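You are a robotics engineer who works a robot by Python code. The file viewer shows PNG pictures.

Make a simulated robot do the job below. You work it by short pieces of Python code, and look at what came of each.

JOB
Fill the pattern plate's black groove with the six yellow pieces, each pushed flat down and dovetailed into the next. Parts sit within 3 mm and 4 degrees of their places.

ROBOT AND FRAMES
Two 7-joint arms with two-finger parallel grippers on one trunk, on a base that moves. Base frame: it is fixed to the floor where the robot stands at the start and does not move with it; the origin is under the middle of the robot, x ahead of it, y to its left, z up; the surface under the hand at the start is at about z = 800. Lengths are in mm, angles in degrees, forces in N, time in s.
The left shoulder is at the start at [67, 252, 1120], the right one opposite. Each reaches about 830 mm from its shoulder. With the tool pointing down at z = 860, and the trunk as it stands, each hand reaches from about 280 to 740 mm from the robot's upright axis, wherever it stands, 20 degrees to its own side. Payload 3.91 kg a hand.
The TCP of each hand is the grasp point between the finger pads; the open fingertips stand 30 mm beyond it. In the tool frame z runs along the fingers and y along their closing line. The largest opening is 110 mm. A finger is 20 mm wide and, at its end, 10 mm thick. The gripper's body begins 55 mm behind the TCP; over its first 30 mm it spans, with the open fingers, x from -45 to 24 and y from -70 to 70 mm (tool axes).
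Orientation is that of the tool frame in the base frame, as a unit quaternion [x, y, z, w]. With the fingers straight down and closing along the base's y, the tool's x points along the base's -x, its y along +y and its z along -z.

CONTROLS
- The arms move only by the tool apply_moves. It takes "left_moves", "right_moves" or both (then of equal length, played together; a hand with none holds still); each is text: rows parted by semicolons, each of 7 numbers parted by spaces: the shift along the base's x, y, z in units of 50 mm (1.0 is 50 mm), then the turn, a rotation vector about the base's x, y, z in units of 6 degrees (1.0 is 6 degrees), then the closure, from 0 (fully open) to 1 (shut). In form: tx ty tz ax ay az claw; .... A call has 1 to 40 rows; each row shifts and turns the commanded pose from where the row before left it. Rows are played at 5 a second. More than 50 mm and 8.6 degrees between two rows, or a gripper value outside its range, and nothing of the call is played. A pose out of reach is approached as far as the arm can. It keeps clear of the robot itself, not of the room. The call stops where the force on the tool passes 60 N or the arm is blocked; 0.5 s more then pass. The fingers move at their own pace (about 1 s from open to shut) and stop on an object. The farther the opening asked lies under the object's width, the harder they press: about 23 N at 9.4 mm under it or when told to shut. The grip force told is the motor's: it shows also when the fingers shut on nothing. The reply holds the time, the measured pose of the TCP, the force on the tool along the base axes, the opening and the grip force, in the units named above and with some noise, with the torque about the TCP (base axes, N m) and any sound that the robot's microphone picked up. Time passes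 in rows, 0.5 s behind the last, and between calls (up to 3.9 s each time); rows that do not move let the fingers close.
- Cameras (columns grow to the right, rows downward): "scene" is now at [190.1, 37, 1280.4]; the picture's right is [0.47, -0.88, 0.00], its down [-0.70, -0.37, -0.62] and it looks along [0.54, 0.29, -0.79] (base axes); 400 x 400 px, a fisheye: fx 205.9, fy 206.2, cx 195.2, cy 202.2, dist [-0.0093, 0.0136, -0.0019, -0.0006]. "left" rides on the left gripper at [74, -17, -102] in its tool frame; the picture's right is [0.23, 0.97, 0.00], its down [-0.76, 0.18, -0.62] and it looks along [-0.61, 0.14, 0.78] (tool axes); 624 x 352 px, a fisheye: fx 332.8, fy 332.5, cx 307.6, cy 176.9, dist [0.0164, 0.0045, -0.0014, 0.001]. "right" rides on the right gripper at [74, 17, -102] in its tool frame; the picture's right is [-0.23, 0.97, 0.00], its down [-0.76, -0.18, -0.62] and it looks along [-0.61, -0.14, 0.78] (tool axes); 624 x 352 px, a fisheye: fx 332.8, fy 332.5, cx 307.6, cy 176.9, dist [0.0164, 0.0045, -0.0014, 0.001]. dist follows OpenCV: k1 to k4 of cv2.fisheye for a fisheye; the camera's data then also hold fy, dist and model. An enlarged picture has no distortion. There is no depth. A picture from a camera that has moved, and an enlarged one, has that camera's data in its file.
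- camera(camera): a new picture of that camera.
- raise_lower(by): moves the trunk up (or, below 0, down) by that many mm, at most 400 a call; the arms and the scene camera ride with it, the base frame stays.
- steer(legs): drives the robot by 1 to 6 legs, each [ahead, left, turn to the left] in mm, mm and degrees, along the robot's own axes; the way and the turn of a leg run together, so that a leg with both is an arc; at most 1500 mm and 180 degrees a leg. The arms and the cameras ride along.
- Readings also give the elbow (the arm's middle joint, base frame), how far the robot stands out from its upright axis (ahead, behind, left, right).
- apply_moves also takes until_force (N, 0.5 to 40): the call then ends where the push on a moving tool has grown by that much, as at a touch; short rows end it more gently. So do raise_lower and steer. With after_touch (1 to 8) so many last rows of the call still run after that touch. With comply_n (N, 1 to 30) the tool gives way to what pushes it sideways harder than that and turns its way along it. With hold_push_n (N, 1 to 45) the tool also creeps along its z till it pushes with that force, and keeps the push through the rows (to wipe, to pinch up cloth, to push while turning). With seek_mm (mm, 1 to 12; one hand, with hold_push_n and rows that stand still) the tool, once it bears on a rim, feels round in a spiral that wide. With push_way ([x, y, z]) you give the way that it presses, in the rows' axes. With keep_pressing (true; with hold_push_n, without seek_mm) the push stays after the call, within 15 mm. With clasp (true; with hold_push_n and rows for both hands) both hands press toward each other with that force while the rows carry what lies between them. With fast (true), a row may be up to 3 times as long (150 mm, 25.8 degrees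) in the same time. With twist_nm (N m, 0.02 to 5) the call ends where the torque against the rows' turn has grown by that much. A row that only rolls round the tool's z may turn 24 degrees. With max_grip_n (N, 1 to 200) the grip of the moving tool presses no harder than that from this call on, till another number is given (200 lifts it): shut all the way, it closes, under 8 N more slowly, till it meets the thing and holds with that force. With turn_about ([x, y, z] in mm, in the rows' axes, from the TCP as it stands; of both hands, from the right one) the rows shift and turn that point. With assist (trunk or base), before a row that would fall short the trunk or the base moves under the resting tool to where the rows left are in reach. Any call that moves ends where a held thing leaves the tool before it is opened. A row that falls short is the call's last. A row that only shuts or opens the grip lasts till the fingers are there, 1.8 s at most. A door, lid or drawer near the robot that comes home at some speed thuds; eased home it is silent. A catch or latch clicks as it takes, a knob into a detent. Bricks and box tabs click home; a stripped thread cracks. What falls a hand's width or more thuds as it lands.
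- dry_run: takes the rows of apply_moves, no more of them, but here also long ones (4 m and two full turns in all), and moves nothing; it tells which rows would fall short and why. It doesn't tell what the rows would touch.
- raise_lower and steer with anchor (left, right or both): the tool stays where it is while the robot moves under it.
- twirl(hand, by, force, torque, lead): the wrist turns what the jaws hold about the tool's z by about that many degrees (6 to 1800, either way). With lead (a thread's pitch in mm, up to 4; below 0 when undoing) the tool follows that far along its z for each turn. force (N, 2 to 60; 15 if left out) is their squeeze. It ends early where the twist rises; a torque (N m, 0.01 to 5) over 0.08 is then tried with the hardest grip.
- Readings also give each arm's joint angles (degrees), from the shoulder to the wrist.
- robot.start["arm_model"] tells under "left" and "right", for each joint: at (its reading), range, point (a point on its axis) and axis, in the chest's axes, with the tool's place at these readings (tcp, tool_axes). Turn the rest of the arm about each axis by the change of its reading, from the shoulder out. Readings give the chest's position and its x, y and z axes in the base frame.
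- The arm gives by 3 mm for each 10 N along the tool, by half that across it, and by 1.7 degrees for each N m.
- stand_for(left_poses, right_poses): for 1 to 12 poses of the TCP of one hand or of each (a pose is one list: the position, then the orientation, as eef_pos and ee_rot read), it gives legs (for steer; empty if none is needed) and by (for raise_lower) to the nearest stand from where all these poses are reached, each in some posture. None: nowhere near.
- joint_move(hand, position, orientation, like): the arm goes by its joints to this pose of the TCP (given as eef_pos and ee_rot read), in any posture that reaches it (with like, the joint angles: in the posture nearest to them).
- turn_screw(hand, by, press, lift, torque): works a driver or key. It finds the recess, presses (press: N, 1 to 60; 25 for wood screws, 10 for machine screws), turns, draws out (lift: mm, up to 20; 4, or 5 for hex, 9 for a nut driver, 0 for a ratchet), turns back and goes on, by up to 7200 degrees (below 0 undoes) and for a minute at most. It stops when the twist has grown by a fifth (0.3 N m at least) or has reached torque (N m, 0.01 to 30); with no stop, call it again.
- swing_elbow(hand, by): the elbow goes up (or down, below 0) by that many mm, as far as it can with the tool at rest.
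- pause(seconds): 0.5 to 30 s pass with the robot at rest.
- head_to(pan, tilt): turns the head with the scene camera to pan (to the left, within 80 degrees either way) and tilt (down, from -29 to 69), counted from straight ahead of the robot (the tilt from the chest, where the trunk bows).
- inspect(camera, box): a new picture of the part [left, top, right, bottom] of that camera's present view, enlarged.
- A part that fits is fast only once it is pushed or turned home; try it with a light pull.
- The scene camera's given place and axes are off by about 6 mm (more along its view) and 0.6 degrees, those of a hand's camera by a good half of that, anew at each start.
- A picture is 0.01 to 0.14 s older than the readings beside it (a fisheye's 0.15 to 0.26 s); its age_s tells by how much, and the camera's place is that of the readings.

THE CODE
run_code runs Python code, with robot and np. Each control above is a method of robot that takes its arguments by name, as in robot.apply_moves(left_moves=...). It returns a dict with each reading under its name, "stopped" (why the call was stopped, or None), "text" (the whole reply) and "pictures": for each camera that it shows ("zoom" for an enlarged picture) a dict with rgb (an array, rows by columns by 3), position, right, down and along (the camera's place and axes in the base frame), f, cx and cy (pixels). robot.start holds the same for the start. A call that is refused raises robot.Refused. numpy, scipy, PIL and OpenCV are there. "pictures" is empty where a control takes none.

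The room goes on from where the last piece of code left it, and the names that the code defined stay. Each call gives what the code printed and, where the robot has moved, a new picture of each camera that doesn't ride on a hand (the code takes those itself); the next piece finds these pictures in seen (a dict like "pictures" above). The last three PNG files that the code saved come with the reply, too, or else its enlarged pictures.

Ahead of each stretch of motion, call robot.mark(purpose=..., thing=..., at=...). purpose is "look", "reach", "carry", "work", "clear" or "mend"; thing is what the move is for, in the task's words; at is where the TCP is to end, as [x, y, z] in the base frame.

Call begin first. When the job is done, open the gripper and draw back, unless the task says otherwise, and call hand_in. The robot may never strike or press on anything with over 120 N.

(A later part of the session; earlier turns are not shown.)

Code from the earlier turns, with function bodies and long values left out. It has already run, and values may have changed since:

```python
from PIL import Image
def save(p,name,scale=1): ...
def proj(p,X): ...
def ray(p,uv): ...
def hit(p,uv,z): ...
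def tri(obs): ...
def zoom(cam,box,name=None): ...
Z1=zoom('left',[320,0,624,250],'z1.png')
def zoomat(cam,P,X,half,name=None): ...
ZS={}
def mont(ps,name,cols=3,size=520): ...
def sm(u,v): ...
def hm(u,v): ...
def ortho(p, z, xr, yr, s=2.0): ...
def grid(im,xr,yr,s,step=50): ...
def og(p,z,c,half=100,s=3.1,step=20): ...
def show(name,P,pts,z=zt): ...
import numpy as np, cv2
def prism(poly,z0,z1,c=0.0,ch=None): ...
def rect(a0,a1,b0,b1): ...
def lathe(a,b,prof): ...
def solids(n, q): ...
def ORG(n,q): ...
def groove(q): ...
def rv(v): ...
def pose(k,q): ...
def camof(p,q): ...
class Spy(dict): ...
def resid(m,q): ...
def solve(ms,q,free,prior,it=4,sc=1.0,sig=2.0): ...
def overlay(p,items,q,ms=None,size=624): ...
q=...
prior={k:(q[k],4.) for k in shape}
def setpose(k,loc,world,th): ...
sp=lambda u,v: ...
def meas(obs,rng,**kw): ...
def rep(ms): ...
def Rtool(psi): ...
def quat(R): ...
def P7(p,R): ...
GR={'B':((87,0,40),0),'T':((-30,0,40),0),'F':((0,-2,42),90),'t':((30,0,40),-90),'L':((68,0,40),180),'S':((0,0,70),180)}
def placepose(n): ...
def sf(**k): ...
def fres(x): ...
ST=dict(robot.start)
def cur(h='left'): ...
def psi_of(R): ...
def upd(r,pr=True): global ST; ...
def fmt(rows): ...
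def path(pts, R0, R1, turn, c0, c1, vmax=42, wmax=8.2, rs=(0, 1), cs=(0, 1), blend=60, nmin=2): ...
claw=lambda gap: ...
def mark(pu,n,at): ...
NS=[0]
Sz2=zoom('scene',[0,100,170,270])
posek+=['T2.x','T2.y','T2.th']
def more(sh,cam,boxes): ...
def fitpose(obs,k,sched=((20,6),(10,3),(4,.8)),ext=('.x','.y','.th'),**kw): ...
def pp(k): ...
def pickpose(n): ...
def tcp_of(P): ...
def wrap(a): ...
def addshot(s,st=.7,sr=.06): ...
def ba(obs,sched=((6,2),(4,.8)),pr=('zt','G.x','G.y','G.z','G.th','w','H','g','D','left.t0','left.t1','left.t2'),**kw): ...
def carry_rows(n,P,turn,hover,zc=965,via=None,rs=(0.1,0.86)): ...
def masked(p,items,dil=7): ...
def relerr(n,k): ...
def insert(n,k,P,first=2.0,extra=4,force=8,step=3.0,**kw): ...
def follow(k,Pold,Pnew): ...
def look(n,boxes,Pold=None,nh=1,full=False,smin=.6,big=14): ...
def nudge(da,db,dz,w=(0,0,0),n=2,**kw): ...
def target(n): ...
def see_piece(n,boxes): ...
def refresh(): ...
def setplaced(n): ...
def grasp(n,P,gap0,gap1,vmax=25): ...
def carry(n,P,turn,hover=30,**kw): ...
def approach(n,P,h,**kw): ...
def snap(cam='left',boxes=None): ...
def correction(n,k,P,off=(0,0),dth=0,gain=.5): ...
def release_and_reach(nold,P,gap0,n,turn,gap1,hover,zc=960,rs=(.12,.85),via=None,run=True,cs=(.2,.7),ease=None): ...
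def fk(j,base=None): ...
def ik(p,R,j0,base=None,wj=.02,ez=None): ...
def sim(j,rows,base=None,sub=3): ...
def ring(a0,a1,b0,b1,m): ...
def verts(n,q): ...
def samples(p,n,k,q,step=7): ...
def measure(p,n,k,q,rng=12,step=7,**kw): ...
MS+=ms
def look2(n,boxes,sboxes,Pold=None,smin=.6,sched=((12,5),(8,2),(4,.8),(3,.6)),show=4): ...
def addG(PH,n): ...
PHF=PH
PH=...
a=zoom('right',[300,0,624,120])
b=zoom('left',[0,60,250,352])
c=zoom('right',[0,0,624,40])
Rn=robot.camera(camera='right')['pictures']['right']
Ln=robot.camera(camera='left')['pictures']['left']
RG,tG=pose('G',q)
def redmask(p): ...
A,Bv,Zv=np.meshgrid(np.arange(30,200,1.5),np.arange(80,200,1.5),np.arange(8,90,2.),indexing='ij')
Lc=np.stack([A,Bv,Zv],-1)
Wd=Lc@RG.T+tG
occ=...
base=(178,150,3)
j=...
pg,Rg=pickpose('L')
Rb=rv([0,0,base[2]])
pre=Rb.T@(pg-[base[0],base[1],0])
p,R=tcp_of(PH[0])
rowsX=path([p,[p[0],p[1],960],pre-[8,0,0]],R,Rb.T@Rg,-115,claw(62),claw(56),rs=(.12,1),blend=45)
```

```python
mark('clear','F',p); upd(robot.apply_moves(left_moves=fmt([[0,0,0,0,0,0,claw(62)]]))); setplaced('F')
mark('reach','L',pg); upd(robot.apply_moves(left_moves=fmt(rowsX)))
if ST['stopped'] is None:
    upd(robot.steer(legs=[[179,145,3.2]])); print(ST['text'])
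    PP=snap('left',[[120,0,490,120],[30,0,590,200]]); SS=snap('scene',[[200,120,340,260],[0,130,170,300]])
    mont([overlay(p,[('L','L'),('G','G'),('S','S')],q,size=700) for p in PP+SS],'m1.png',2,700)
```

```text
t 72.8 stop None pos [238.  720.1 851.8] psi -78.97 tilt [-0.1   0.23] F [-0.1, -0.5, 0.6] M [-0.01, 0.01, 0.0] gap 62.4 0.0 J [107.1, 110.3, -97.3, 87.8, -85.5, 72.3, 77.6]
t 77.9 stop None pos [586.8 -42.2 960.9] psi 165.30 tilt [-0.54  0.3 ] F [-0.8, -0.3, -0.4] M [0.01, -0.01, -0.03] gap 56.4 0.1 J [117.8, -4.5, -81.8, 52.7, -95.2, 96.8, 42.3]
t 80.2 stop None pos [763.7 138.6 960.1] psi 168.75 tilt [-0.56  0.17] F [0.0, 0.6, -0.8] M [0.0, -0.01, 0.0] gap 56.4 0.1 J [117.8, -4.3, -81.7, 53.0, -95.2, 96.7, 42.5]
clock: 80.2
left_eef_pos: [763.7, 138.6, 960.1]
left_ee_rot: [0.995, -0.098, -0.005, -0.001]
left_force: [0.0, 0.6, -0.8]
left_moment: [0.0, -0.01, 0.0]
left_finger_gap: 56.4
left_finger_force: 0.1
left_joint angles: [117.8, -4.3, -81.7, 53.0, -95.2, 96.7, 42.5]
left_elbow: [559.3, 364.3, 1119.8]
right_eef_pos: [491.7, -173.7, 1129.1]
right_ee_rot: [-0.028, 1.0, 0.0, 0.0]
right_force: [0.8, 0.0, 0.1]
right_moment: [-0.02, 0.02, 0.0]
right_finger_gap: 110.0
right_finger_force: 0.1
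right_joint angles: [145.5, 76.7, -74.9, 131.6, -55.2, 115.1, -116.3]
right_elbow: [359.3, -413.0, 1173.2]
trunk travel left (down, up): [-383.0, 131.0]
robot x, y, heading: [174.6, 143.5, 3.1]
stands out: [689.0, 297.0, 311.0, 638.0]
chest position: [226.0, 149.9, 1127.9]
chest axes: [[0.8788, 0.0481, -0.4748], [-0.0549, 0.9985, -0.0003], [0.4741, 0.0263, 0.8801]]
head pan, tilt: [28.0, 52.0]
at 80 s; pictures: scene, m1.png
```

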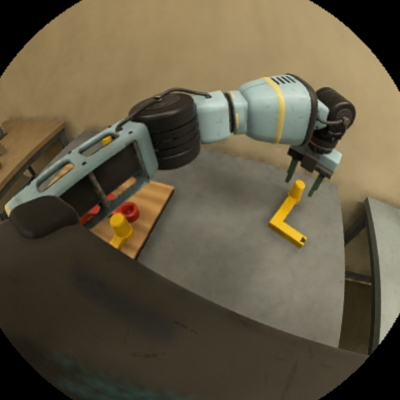

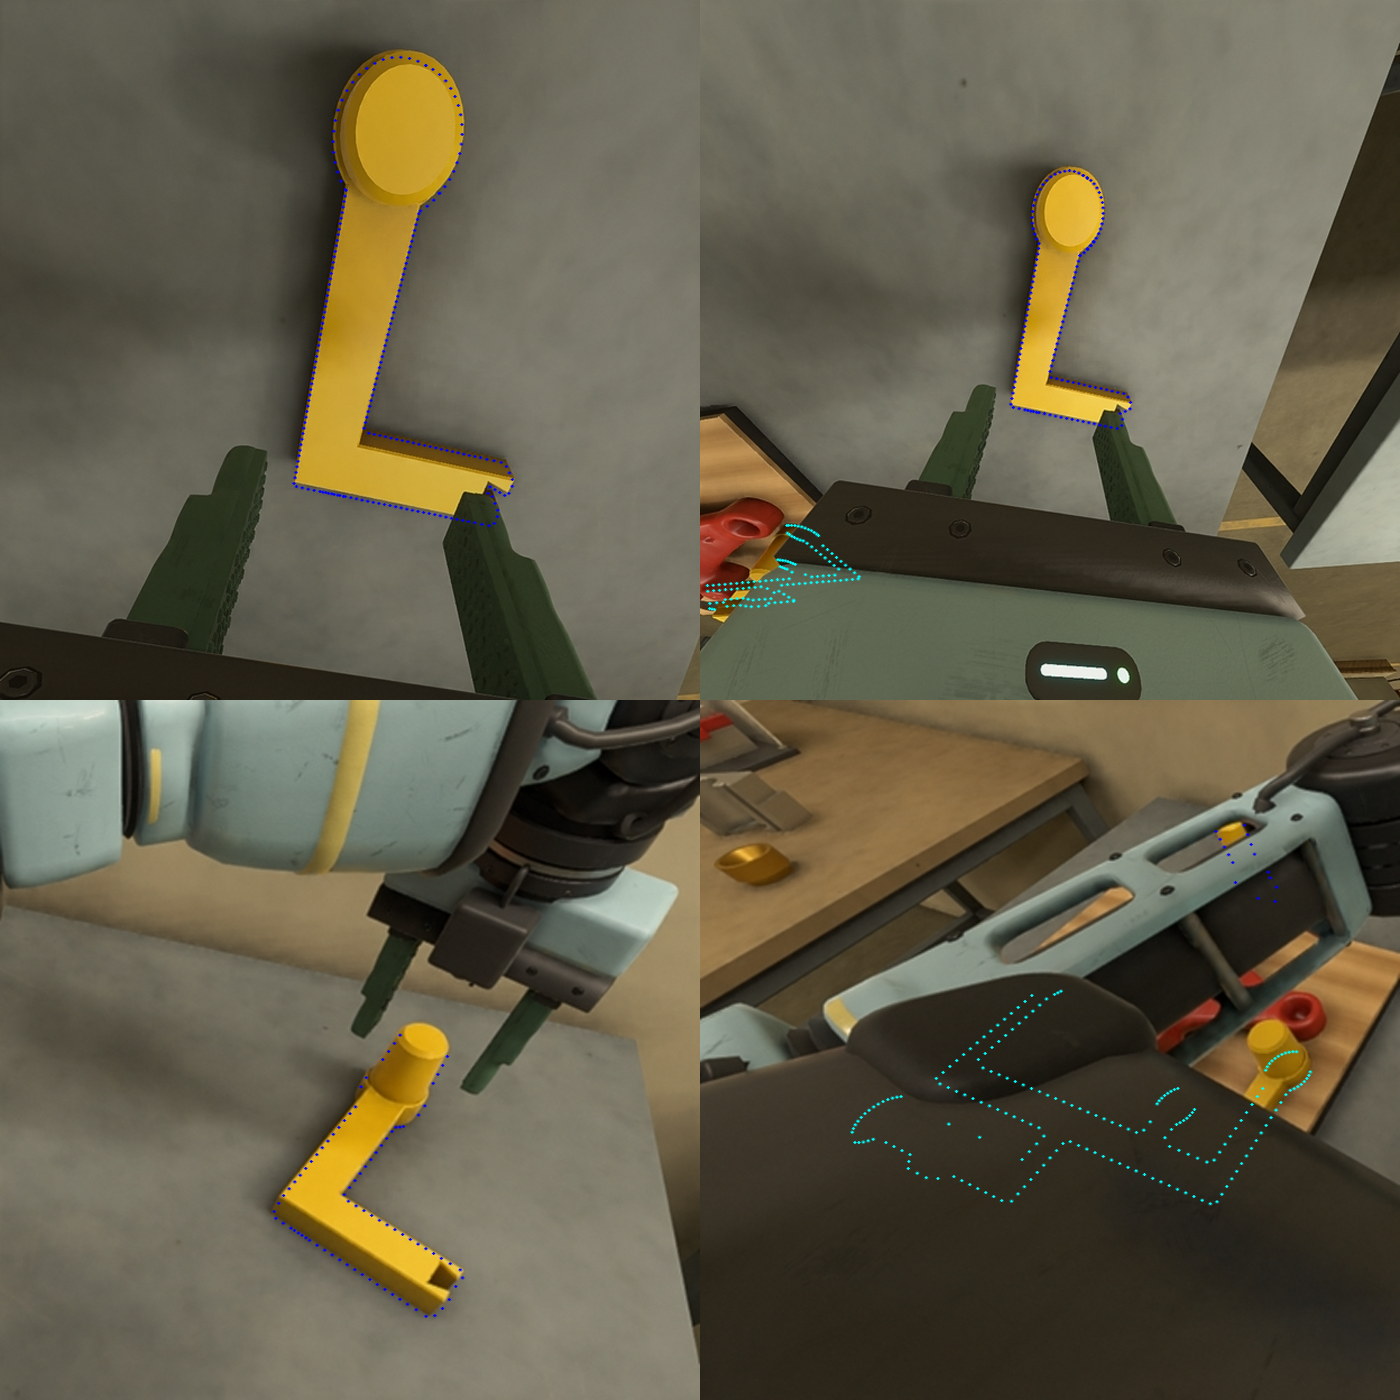

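```python
def snap(cam='left',boxes=None):
    NS[0]+=1; s=cam[0]+str(NS[0]); addshot(s,1.0,.15)
    prior[s+'.t0']=(0,3);prior[s+'.t1']=(0,3);prior[s+'.r2']=(0,.4)
    out=more(s,cam,boxes)
    for p in out: p['tcp']=cur()
    return out
PP=see_piece('L',[[120,0,490,120],[250,50,430,200],[200,0,450,20]])
SS=snap('scene',[[256,176,322,250]]); sh=SS[0]['shot']
for rng,sc in((14,5),(6,2)):
    ms=meas([(SS[0],'L','L')],rng); solve(ms,q,[f'{sh}.{a}{i}' for a in 'tr' for i in range(3)],prior,3,sc)
ms=ba([(SS[0],'L','L')]); MS+=ms; refresh()
PH=grasp('L',PP[0],56,47,vmax=28)
```

```text
l40 L 158 / 164 med 0.22 | l40 L 200 / 217 med 0.32 | l40 L 205 / 205 med 0.28 | 
was [715.38 154.22 -11.55] now [717.66 154.15 -11.56]
l40 L 158 / 164 med 0.13 | l40 L 199 / 216 med 0.27 | l40 L 206 / 206 med 0.21 | 
zt 800.94(1.67), G.x 316.73(0.43), G.y 642.56(0.45), G.z 814.78(1.67), G.th 10.94(0.07), w 14.52(0.03), H 22.69(0.10), g 1.02(0.03), D 7.37(0.12), left.t0 -0.63(0.35), left.t1 -2.07(1.07), left.t2 -2.42(1.28), l40.t0 -1.72(0.86), l40.t1 -0.10(0.80), l40.t2 0.23(0.44), l40.r0 0.04(0.11), l40.r1 0.07(0.11), l40.r2 -0.03(0.08)
to go [  13.8    5.2 -121.4] -0.26
s41 L 171 / 171 med 0.21 | 
zt 800.91(1.67), G.x 316.72(0.43), G.y 642.58(0.45), G.z 814.75(1.67), G.th 10.94(0.07), w 14.52(0.03), H 22.71(0.10), g 1.02(0.03), D 7.37(0.12), left.t0 -0.63(0.35), left.t1 -2.09(1.07), left.t2 -2.42(1.28), s41.t0 -1.44(1.15), s41.t1 -1.12(1.45), s41.t2 0.12(0.86), s41.r0 -0.01(0.13), s41.r1 -0.00(0.10), s41.r2 -0.01(0.12)
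t 82.6 stop None pos [779.4 142.  837.8] psi 168.41 tilt [-0.2   0.25] F [0.0, 0.1, 0.3] M [-0.04, 0.02, -0.02] gap 28.7 23.5 J [107.5, -7.2, -87.2, 43.7, -100.5, 85.4, 36.3]
[ 2.12588433 -0.94767837 -0.82214694]
at 83 s; pictures: scene, m1.png
```

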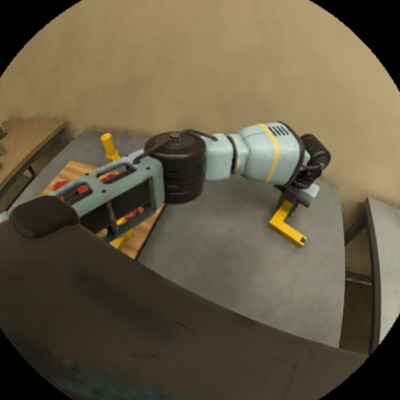

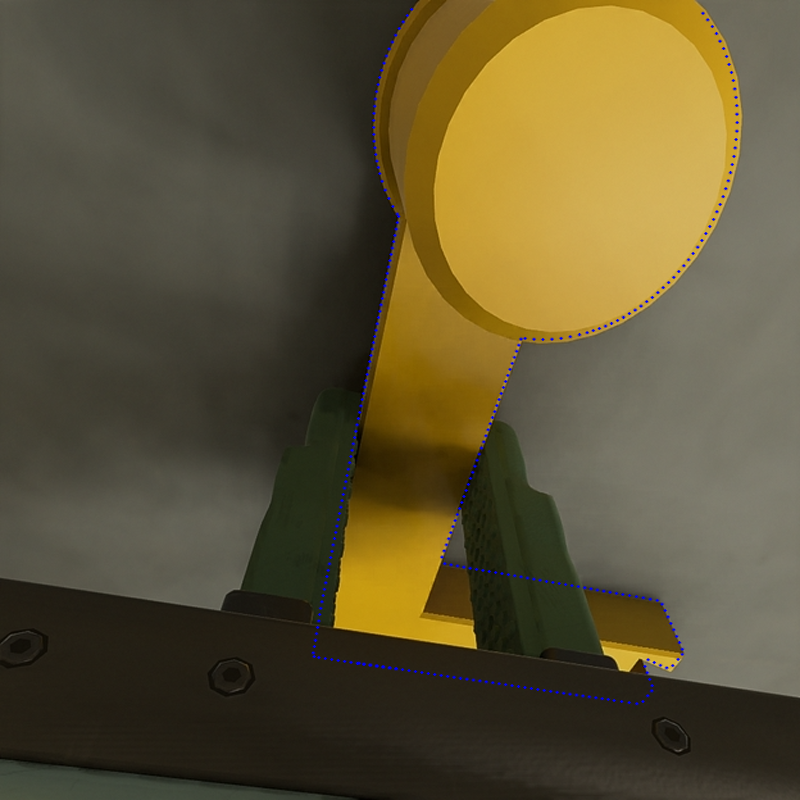

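```python
sh=PH[0]['shot']; PX=more(sh,'left',[[200,0,480,40],[300,190,480,330]]); SS=snap('scene',[[256,176,322,250]])
for e in('.x','.y','.th'): q['L3'+e]=q['L'+e]; prior['L3'+e]=(q['L'+e],1.0); posek.append('L3'+e)
obs=[(masked(p,[],4),'L','L3') for p in [PH[0]]+PX+SS]
for rng,sc in((14,5),(8,2)):
    ms=meas(obs,rng); solve(ms,q,[f'{s}.t{i}' for s in(sh,SS[0]['shot']) for i in range(3)],prior,3,sc)
ms=ba(obs); MS+=ms; refresh()
print({k:round(float(q[k]),2) for k in('La','L0','LR','Lr0','Lr1','Lh','Lc','Lb','T1','Pb1')})
BL=[[170,0,500,300],[30,0,590,100],[380,160,600,340],[0,0,300,300]]
if carry('L',PH[0],22,hover=52,zc=978):
    PH=look2('L',BL,None,sched=((20,8),(12,5),(8,2),(4,.8),(3,.6)))
```

```text
l42 L3 131 / 217 med 0.15 | l42 L3 184 / 195 med 0.18 | l42 L3 68 / 166 med 0.18 | s43 L3 98 / 172 med 0.17 | 
zt 800.90(1.67), G.x 316.73(0.43), G.y 642.56(0.44), G.z 814.76(1.67), G.th 10.94(0.07), w 14.52(0.03), H 22.75(0.09), g 1.02(0.03), D 7.37(0.12), left.t0 -0.61(0.35), left.t1 -2.12(1.06), left.t2 -2.38(1.28), l42.t0 0.04(0.99), l42.t1 0.13(1.18), l42.t2 -0.79(0.33), l42.r0 -0.02(0.08), l42.r1 -0.02(0.07), l42.r2 0.00(0.28)
{'La': 133.63, 'L0': -99.35, 'LR': 22.51, 'Lr0': 19.73, 'Lr1': 16.85, 'Lh': 72.55, 'Lc': 3.07, 'Lb': 169.84, 'T1': 69.35, 'Pb1': 239.34}
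28 every row is in reach
t 88.6 stop None pos [344.7 824.3 908.9] psi -168.86 tilt [0.1  0.13] F [0.2, -0.4, -1.4] M [0.01, 0.0, 0.0] gap 28.7 23.0 J [111.0, 121.3, -89.9, 105.3, -88.1, 82.7, -8.2]
left: G 13 0.19 | P 195 0.16 | lab 78 0.26 | L 212 0.25 | T 113 0.31 | t 32 0.20 | B 25 0.19 | 
scene: 
shot [0.25, -1.06, -0.29, -0.06, 0.04, -0.06]
T [-0.24 -0.69] -0.01 sd 0.26; t [-0.39 -0.46] -0.32 sd 0.28; B [-0.13 -0.53] -0.09 sd 0.36; F [ 0.66 -0.7 ] -0.04 sd 0.60; 
ERR (array([-2.12,  2.07, 57.03]), array([-0.07, -0.23,  0.11])) sd [0.4, 0.26, 0.5, 0.11, 0.18, 0.22]
at 89 s; pictures: scene, m1.png
```

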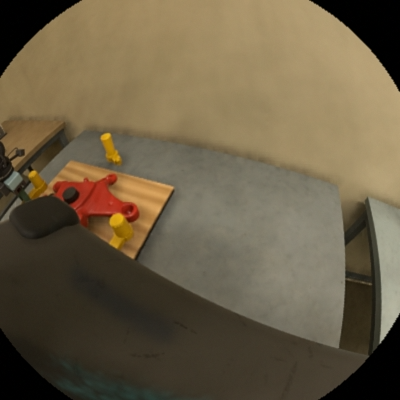

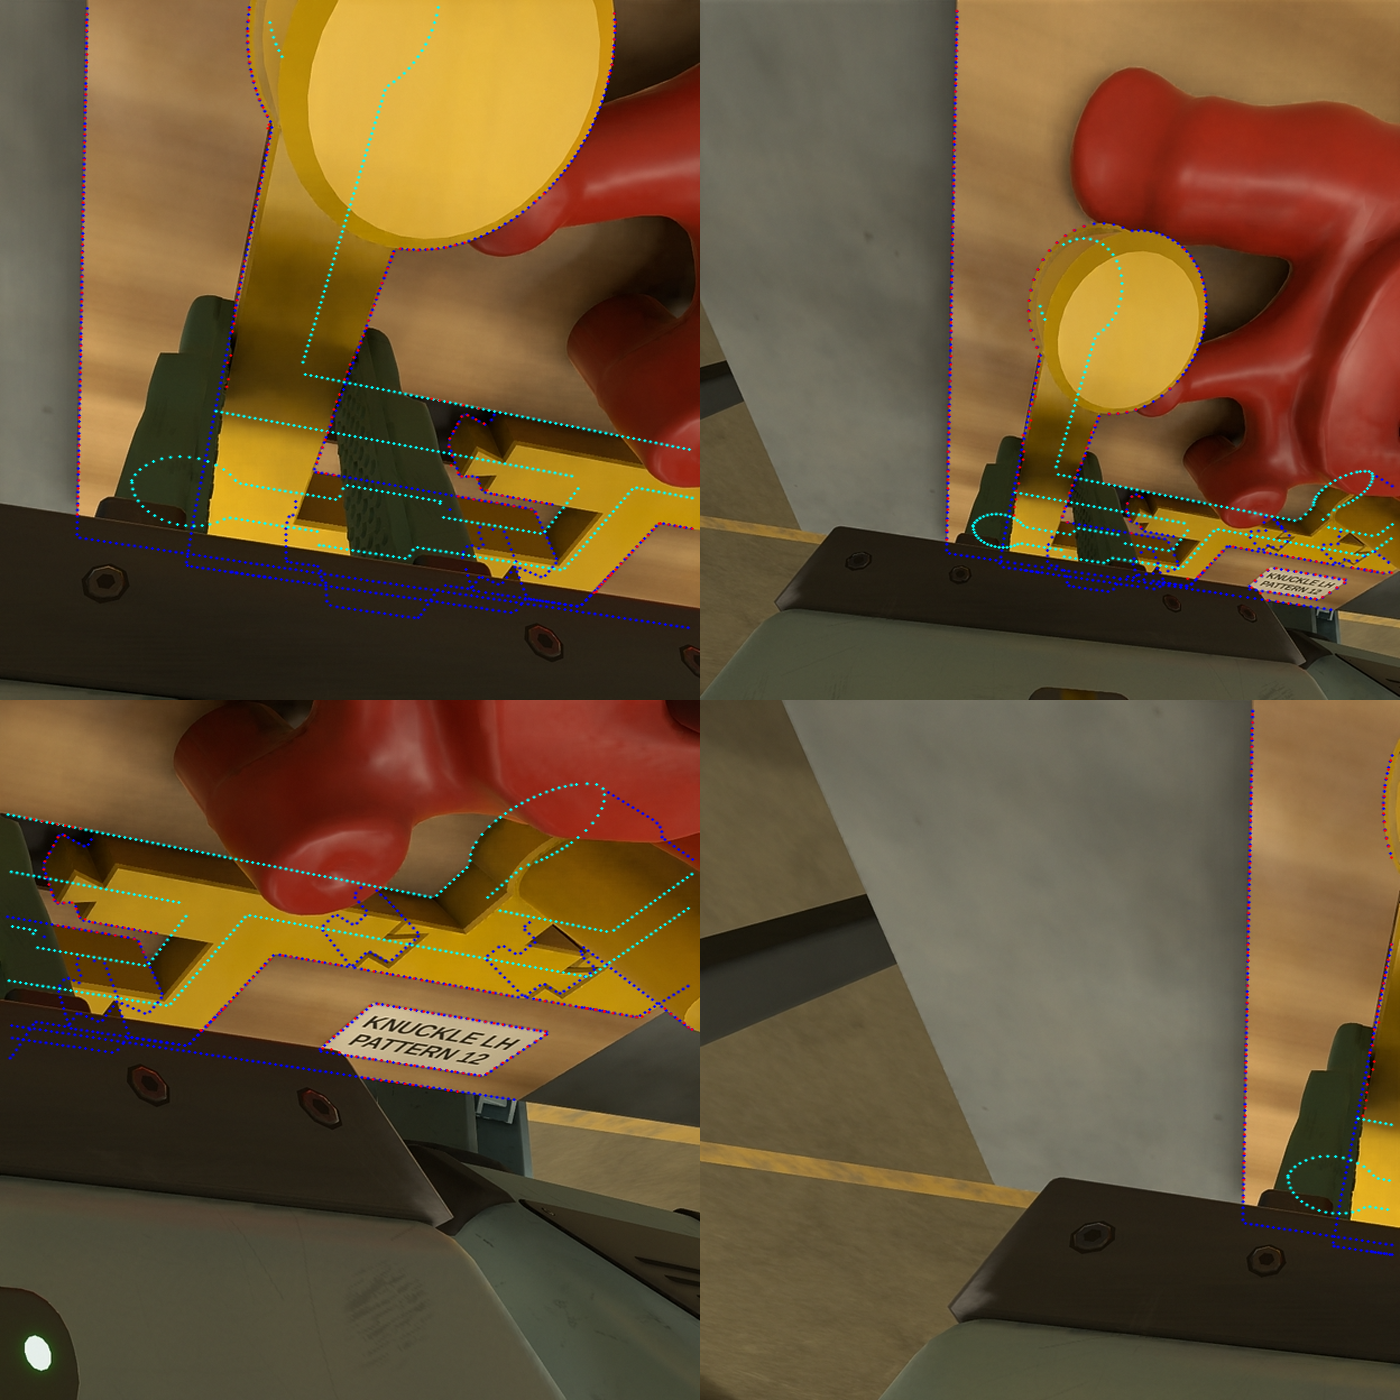

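```python
approach('L',PH[0],26,off=(0,-.3))
BL=[[170,0,500,300],[30,0,590,100],[380,160,600,340],[340,190,470,320]]
PH=look2('L',BL,None,PH[0])
```

```text
t 89.6 stop None pos [347.3 820.5 878.6] psi -168.86 tilt [0.11 0.01] F [1.0, -0.6, -1.7] M [0.07, 0.01, -0.02] gap 28.7 22.7 J [110.0, 120.3, -94.6, 105.4, -89.1, 77.3, -7.3]
left: G 18 0.05 | P 124 0.18 | lab 73 0.17 | L 185 0.24 | T 60 0.29 | t 31 0.11 | B 22 0.07 | 
scene: 
shot [-0.1, -0.63, 2.62, -0.11, 0.04, -0.0]
T [-0.28 -0.71] -0.02 sd 0.23; t [-0.54 -0.46] -0.32 sd 0.30; B [-0.23 -0.52] -0.08 sd 0.36; F [ 0.66 -0.7 ] -0.04 sd 0.60; 
ERR (array([-0.49, -2.19, 29.32]), array([-0.12, -0.11,  0.08])) sd [0.4, 0.21, 0.51, 0.11, 0.15, 0.21]
at 90 s; pictures: scene, m1.png
```

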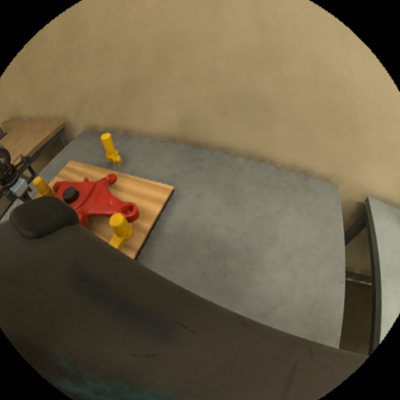

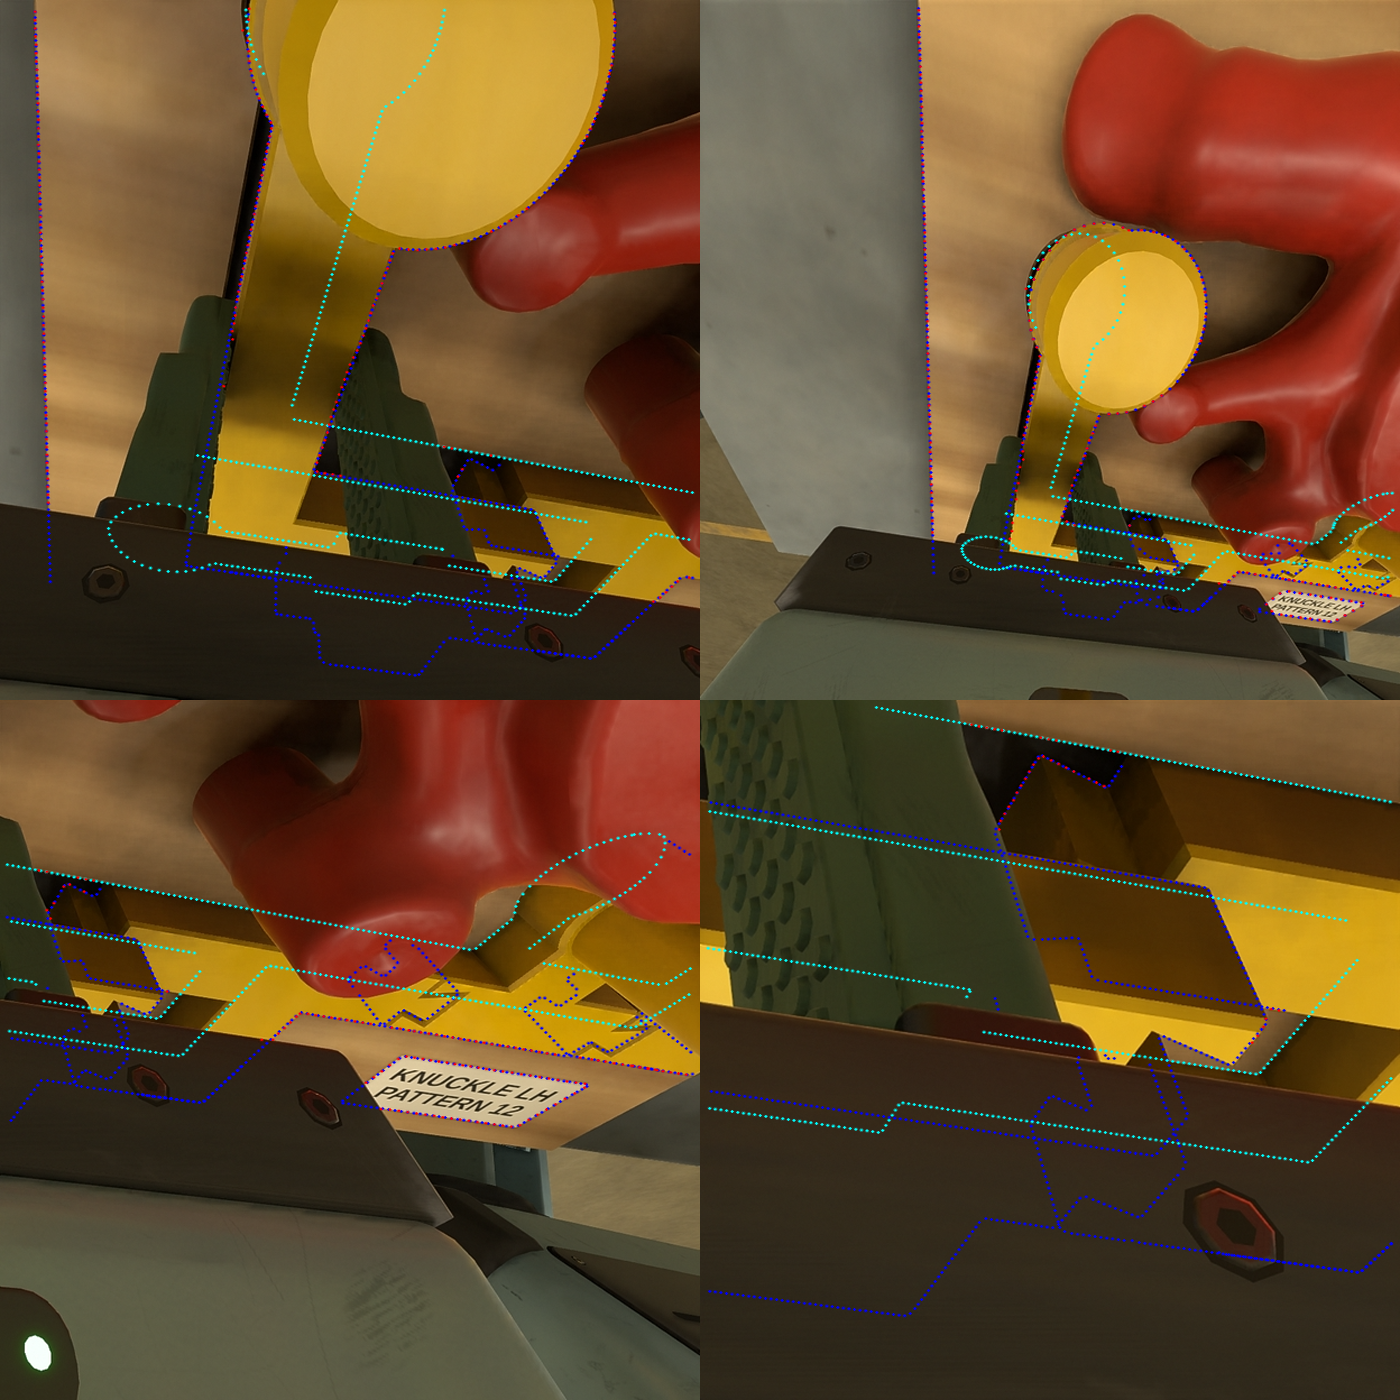

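```python
approach('L',PH[0],25,off=(0,-.4))
PH=look2('L',BL,None,PH[0])
e,w=relerr('L','hL')
if abs(e[0])<1.0 and abs(e[1]+.3)<1.0:
    insert('L','hL',PH[0],first=1.0,extra=5,force=12,step=3.5,off=(-.1,-.3))
    PH=look2('L',BL,None,PH[0])
```

```text
t 91.1 stop None pos [346.3 823.2 873. ] psi -169.22 tilt [0. 0.] F [1.0, 0.9, -0.3] M [-0.06, 0.0, 0.11] gap 28.7 22.2 J [109.8, 120.0, -95.5, 104.5, -88.9, 76.4, -8.2]
left: G 13 0.10 | P 124 0.20 | lab 76 0.19 | L 198 0.22 | T 47 0.35 | t 31 0.11 | B 16 0.08 | 
scene: 
shot [0.87, -0.24, 0.21, -0.13, 0.01, -0.09]
T [-0.67 -0.68] 0.14 sd 0.24; t [-0.63 -0.46] -0.33 sd 0.30; B [-0.36 -0.5 ] -0.07 sd 0.36; F [ 0.66 -0.7 ] -0.04 sd 0.60; 
ERR (array([-0.62,  0.46, 21.65]), array([-0.3 , -0.17, -0.13])) sd [0.4, 0.19, 0.46, 0.09, 0.12, 0.19]
t 93.8 stop stopped in row 10 (left hand): the force on the tool changed by as much as was asked; the commanded pose now lies on the row's line, as far along as the tool got pos [347.1 821.2 853.2] psi -169.33 tilt [0. 0.] F [-0.2, -0.2, 0.3] M [0.08, -0.1, -0.07] gap 28.7 22.9 J [110.9, 119.0, -99.7, 103.9, -90.5, 73.2, -7.8]
wanted dz -21.7 got -19.8
left: P 98 0.15 | lab 68 0.08 | L 136 0.21 | T 3 0.47 | t 22 0.15 | B 5 0.23 | 
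scene: 
shot [1.57, -0.41, -0.57, -0.03, 0.01, 0.06]
T [-0.73 -0.68] 0.13 sd 0.53; t [-0.81 -0.46] -0.33 sd 0.36; B [-0.42 -0.49] -0.06 sd 0.46; F [ 0.66 -0.7 ] -0.04 sd 0.60; 
ERR (array([-0.14, -0.17,  0.34]), array([-0.06,  0.05, -0.29])) sd [0.7, 0.46, 0.88, 0.25, 0.32, 0.26]
at 94 s; pictures: scene, m1.png
```

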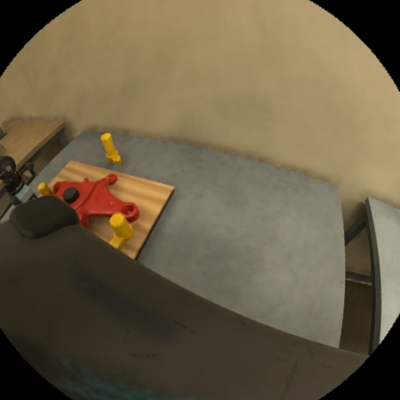

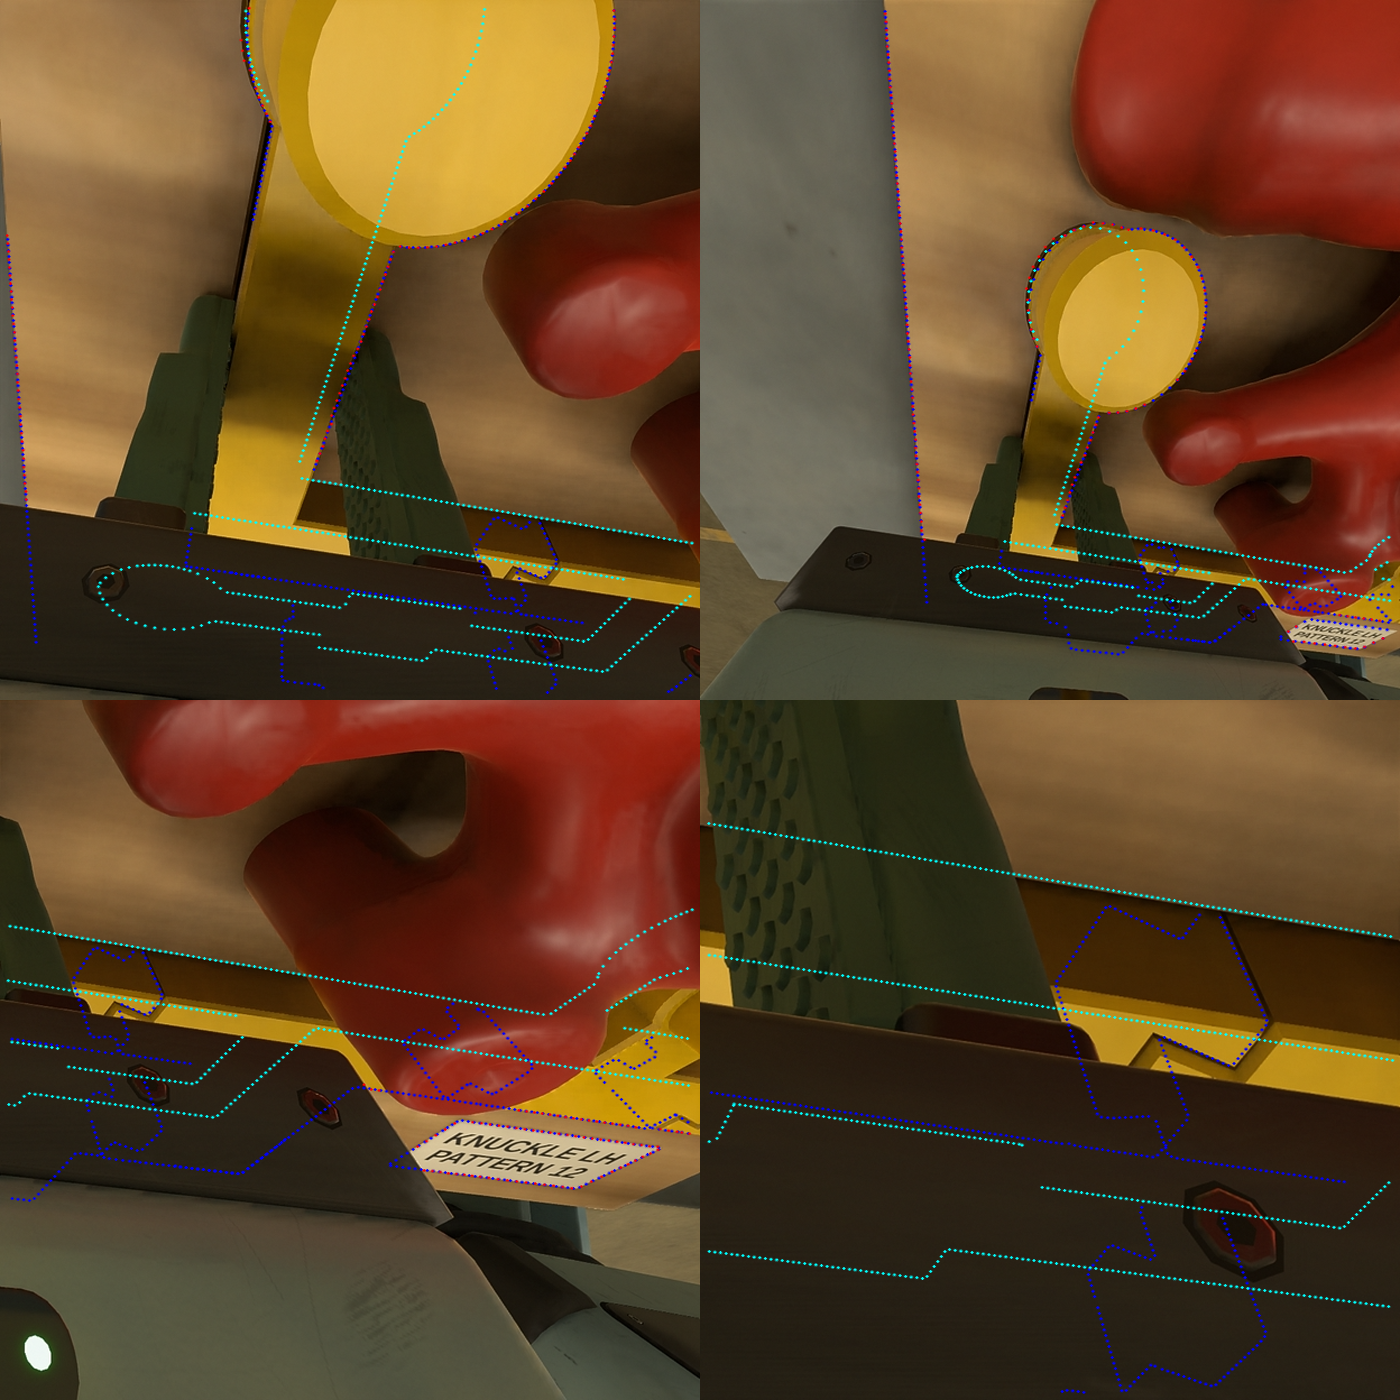

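```python
SS=snap('scene',[[78,116,144,182],[95,190,161,256]]); sh=SS[0]['shot']
obs=[(masked(SS[1],[],3),'B','pB'),(SS[0],'S','S')]
ms=fitpose(obs[1:],'S'); rep(ms); print(pp('S'))
if release_and_reach('L',PH[0],40,'S',-25,72,68,zc=985,rs=(.25,.85),cs=(.35,.75)):
    PP=see_piece('S',[[170,0,470,260],[230,0,420,190]])
```

```text
s48 S 88 / 88 med 0.29 | 
[701.56 784.13 -14.67]
14 every row is in reach
t 94.5 stop None pos [345.6 821.1 852.3] psi -169.33 tilt [0. 0.] F [-0.3, 0.5, 0.0] M [0.01, 0.01, 0.0] gap 39.9 0.0 J [110.8, 119.1, -99.7, 104.1, -90.5, 73.2, -7.7]
t 98.2 stop None pos [700.3 785.8 946.8] psi 165.75 tilt [0.24 0.09] F [0.5, -0.1, -0.9] M [0.0, 0.02, 0.01] gap 71.4 0.0 J [112.7, 58.9, -73.6, 49.1, -100.0, 96.4, -28.1]
l49 S 99 / 101 med 0.76 | l49 S 139 / 162 med 0.68 | 
was [701.56 784.13 -14.67] now [702.24 784.94 -14.28]
l49 S 101 / 102 med 0.15 | l49 S 171 / 179 med 0.13 | 
zt 800.89(1.67), G.x 316.75(0.42), G.y 642.62(0.44), G.z 814.78(1.67), G.th 10.94(0.07), w 14.52(0.03), H 22.74(0.09), g 1.02(0.03), D 7.37(0.12), left.t0 -0.61(0.35), left.t1 -2.13(1.06), left.t2 -2.39(1.28), l49.t0 -1.94(1.12), l49.t1 -1.76(1.23), l49.t2 -0.46(0.60), l49.r0 -0.00(0.07), l49.r1 0.04(0.13), l49.r2 -0.01(0.37)
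to go [  1.5   0.5 -68.5] -0.4
at 98 s; pictures: scene, m1.png
```

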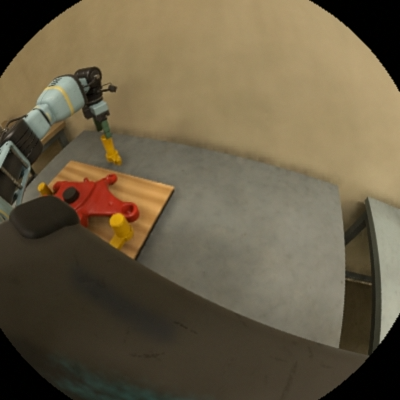

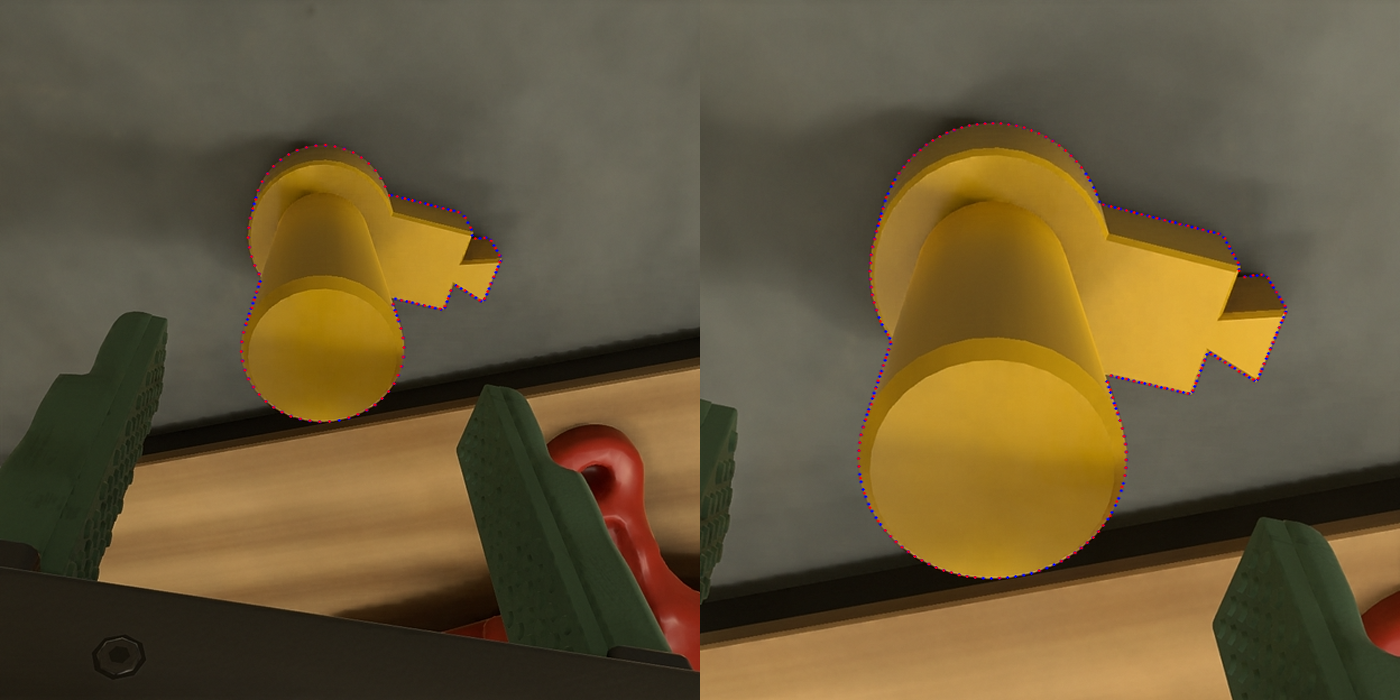

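```python
X,e=tri([(camof(Z1,q),(247,457)),(camof(Sz2,q),((1303-800)/2,(1131-800)/2))]); print('core top',X,e)
print({k:round(float(q[k]),2) for k in('S0','SR','Sr0','Sr1','Sh','Sb','Fpos','F1')})
PH=grasp('S',PP[0],71,54)
BS=[[190,0,470,260],[30,0,590,200],[340,20,600,280]]
if carry('S',PH[0],25,hover=36,zc=max(1005,X[2]+80+28)):
    PH=look2('S',BS,None,sched=((20,8),(12,5),(8,2),(4,.8),(3,.6)))
```

```text
core top [459.70426644 680.03293408 896.51360944] [array([-0., -0.]), array([ 0., -0.])]
{'S0': -49.52, 'SR': 25.56, 'Sr0': 15.73, 'Sr1': 19.94, 'Sh': 106.85, 'Sb': 189.87, 'Fpos': 94.94, 'F1': 44.5}
t 100.1 stop None pos [700.7 783.8 878.7] psi 165.18 tilt [-0.36 -0.07] F [-0.1, -0.2, -0.8] M [-0.01, 0.01, 0.01] gap 39.1 23.2 J [105.0, 57.9, -73.8, 47.8, -98.5, 89.0, -28.9]
[ 0.04570314 -0.95209852 -0.93380526]
19 every row is in reach
t 104.3 stop None pos [221.6 819.6 929. ] psi -169.09 tilt [0.1  0.13] F [0.1, 0.0, -1.2] M [0.01, -0.02, 0.0] gap 38.8 23.2 J [116.6, 140.2, -89.9, 109.9, -89.0, 88.6, -22.5]
left: G 18 0.21 | P 177 0.16 | lab 49 0.22 | S 176 0.18 | T 144 0.19 | t 6 0.45 | F 75 0.17 | L 219 0.48 | 
scene: 
shot [0.12, -0.44, 0.67, -0.03, -0.03, -0.13]
T [-0.28 -1.16] 0.29 sd 0.17; t [-0.5  -0.47] -0.37 sd 0.35; B [-0.42 -0.49] -0.06 sd 0.60; F [ 0.25 -0.99] -0.02 sd 0.18; L [-0.01 -0.36] -0.36 sd 0.21; 
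ERR (array([ 3.98,  0.86, 36.99]), array([-0.18, -0.07,  0.05])) sd [0.28, 0.19, 0.48, 0.35, 0.16, 0.19]
at 104 s; pictures: scene, m1.png
```

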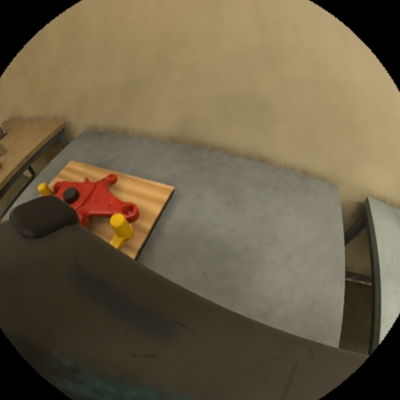

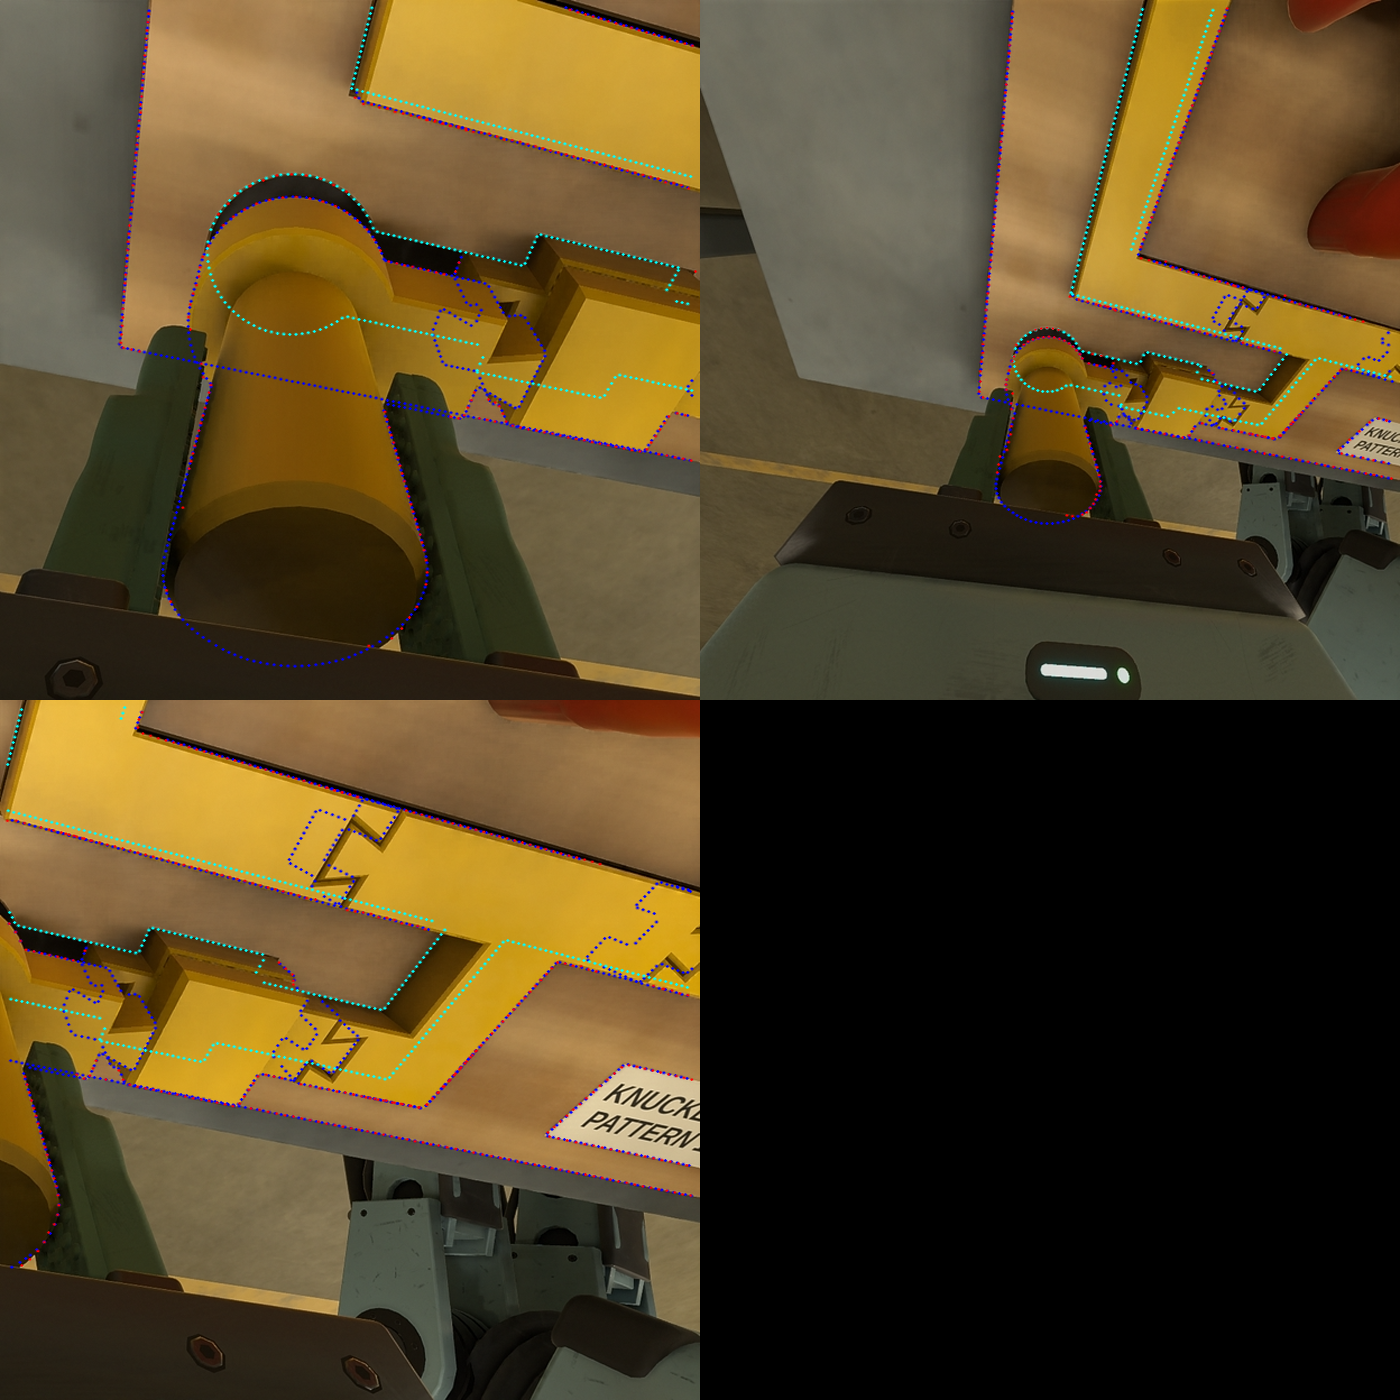

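```python
approach('S',PH[0],27,off=(.2,-.5))
PH=look2('S',BS,None,PH[0])
e,w=relerr('S','hS')
if abs(e[0]-.2)<1.3 and abs(e[1]+.5)<1.3:
    insert('S','hS',PH[0],first=1.0,extra=5,force=12,step=3.5,off=(.2,-.4))
    PH=look2('S',BS,None,PH[0])
```

```text
t 105.3 stop None pos [218.1 818.2 920.2] psi -169.09 tilt [0. 0.] F [0.1, 0.3, -2.3] M [0.01, 0.0, -0.01] gap 38.8 23.4 J [116.8, 140.6, -91.4, 110.1, -89.7, 87.3, -22.7]
left: G 33 0.19 | P 176 0.15 | lab 40 0.15 | S 180 0.18 | T 160 0.13 | F 77 0.22 | L 213 0.51 | 
scene: 
shot [0.1, -0.12, 0.44, 0.03, -0.02, -0.07]
T [-0.22 -1.26] 0.39 sd 0.17; t [-0.5  -0.47] -0.37 sd 0.60; B [-0.42 -0.49] -0.06 sd 0.60; F [ 0.23 -1.12] -0.01 sd 0.16; L [-0.19 -0.36] -0.29 sd 0.18; 
ERR (array([ 0.45,  0.47, 28.24]), array([-0.09, -0.07,  0.09])) sd [0.25, 0.18, 0.46, 0.31, 0.15, 0.19]
t 108.4 stop stopped in row 12 (left hand): the force on the tool changed by as much as was asked; the commanded pose now lies on the row's line, as far along as the tool got pos [215.9 815.9 893.7] psi -169.09 tilt [0.1  0.13] F [-0.7, 0.2, 0.0] M [0.02, -0.03, 0.03] gap 38.8 22.9 J [118.2, 140.6, -96.3, 110.2, -92.1, 83.8, -22.5]
wanted dz -28.2 got -26.5
left: P 174 0.13 | lab 21 0.19 | S 111 0.19 | T 150 0.11 | F 91 0.17 | 
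scene: 
shot [0.87, -0.69, -0.67, -0.09, -0.01, -0.04]
T [-0.27 -1.27] 0.39 sd 0.21; t [-0.5  -0.47] -0.37 sd 0.60; B [-0.42 -0.49] -0.06 sd 0.60; F [-0.02 -1.02] -0.01 sd 0.20; L [-0.19 -0.36] -0.29 sd 0.60; 
ERR (array([ 0.1 , -0.82, -0.02]), array([-0.14, -0.02, -0.25])) sd [0.73, 0.31, 0.53, 1.03, 0.23, 0.41]
at 108 s; pictures: scene, m1.png
```

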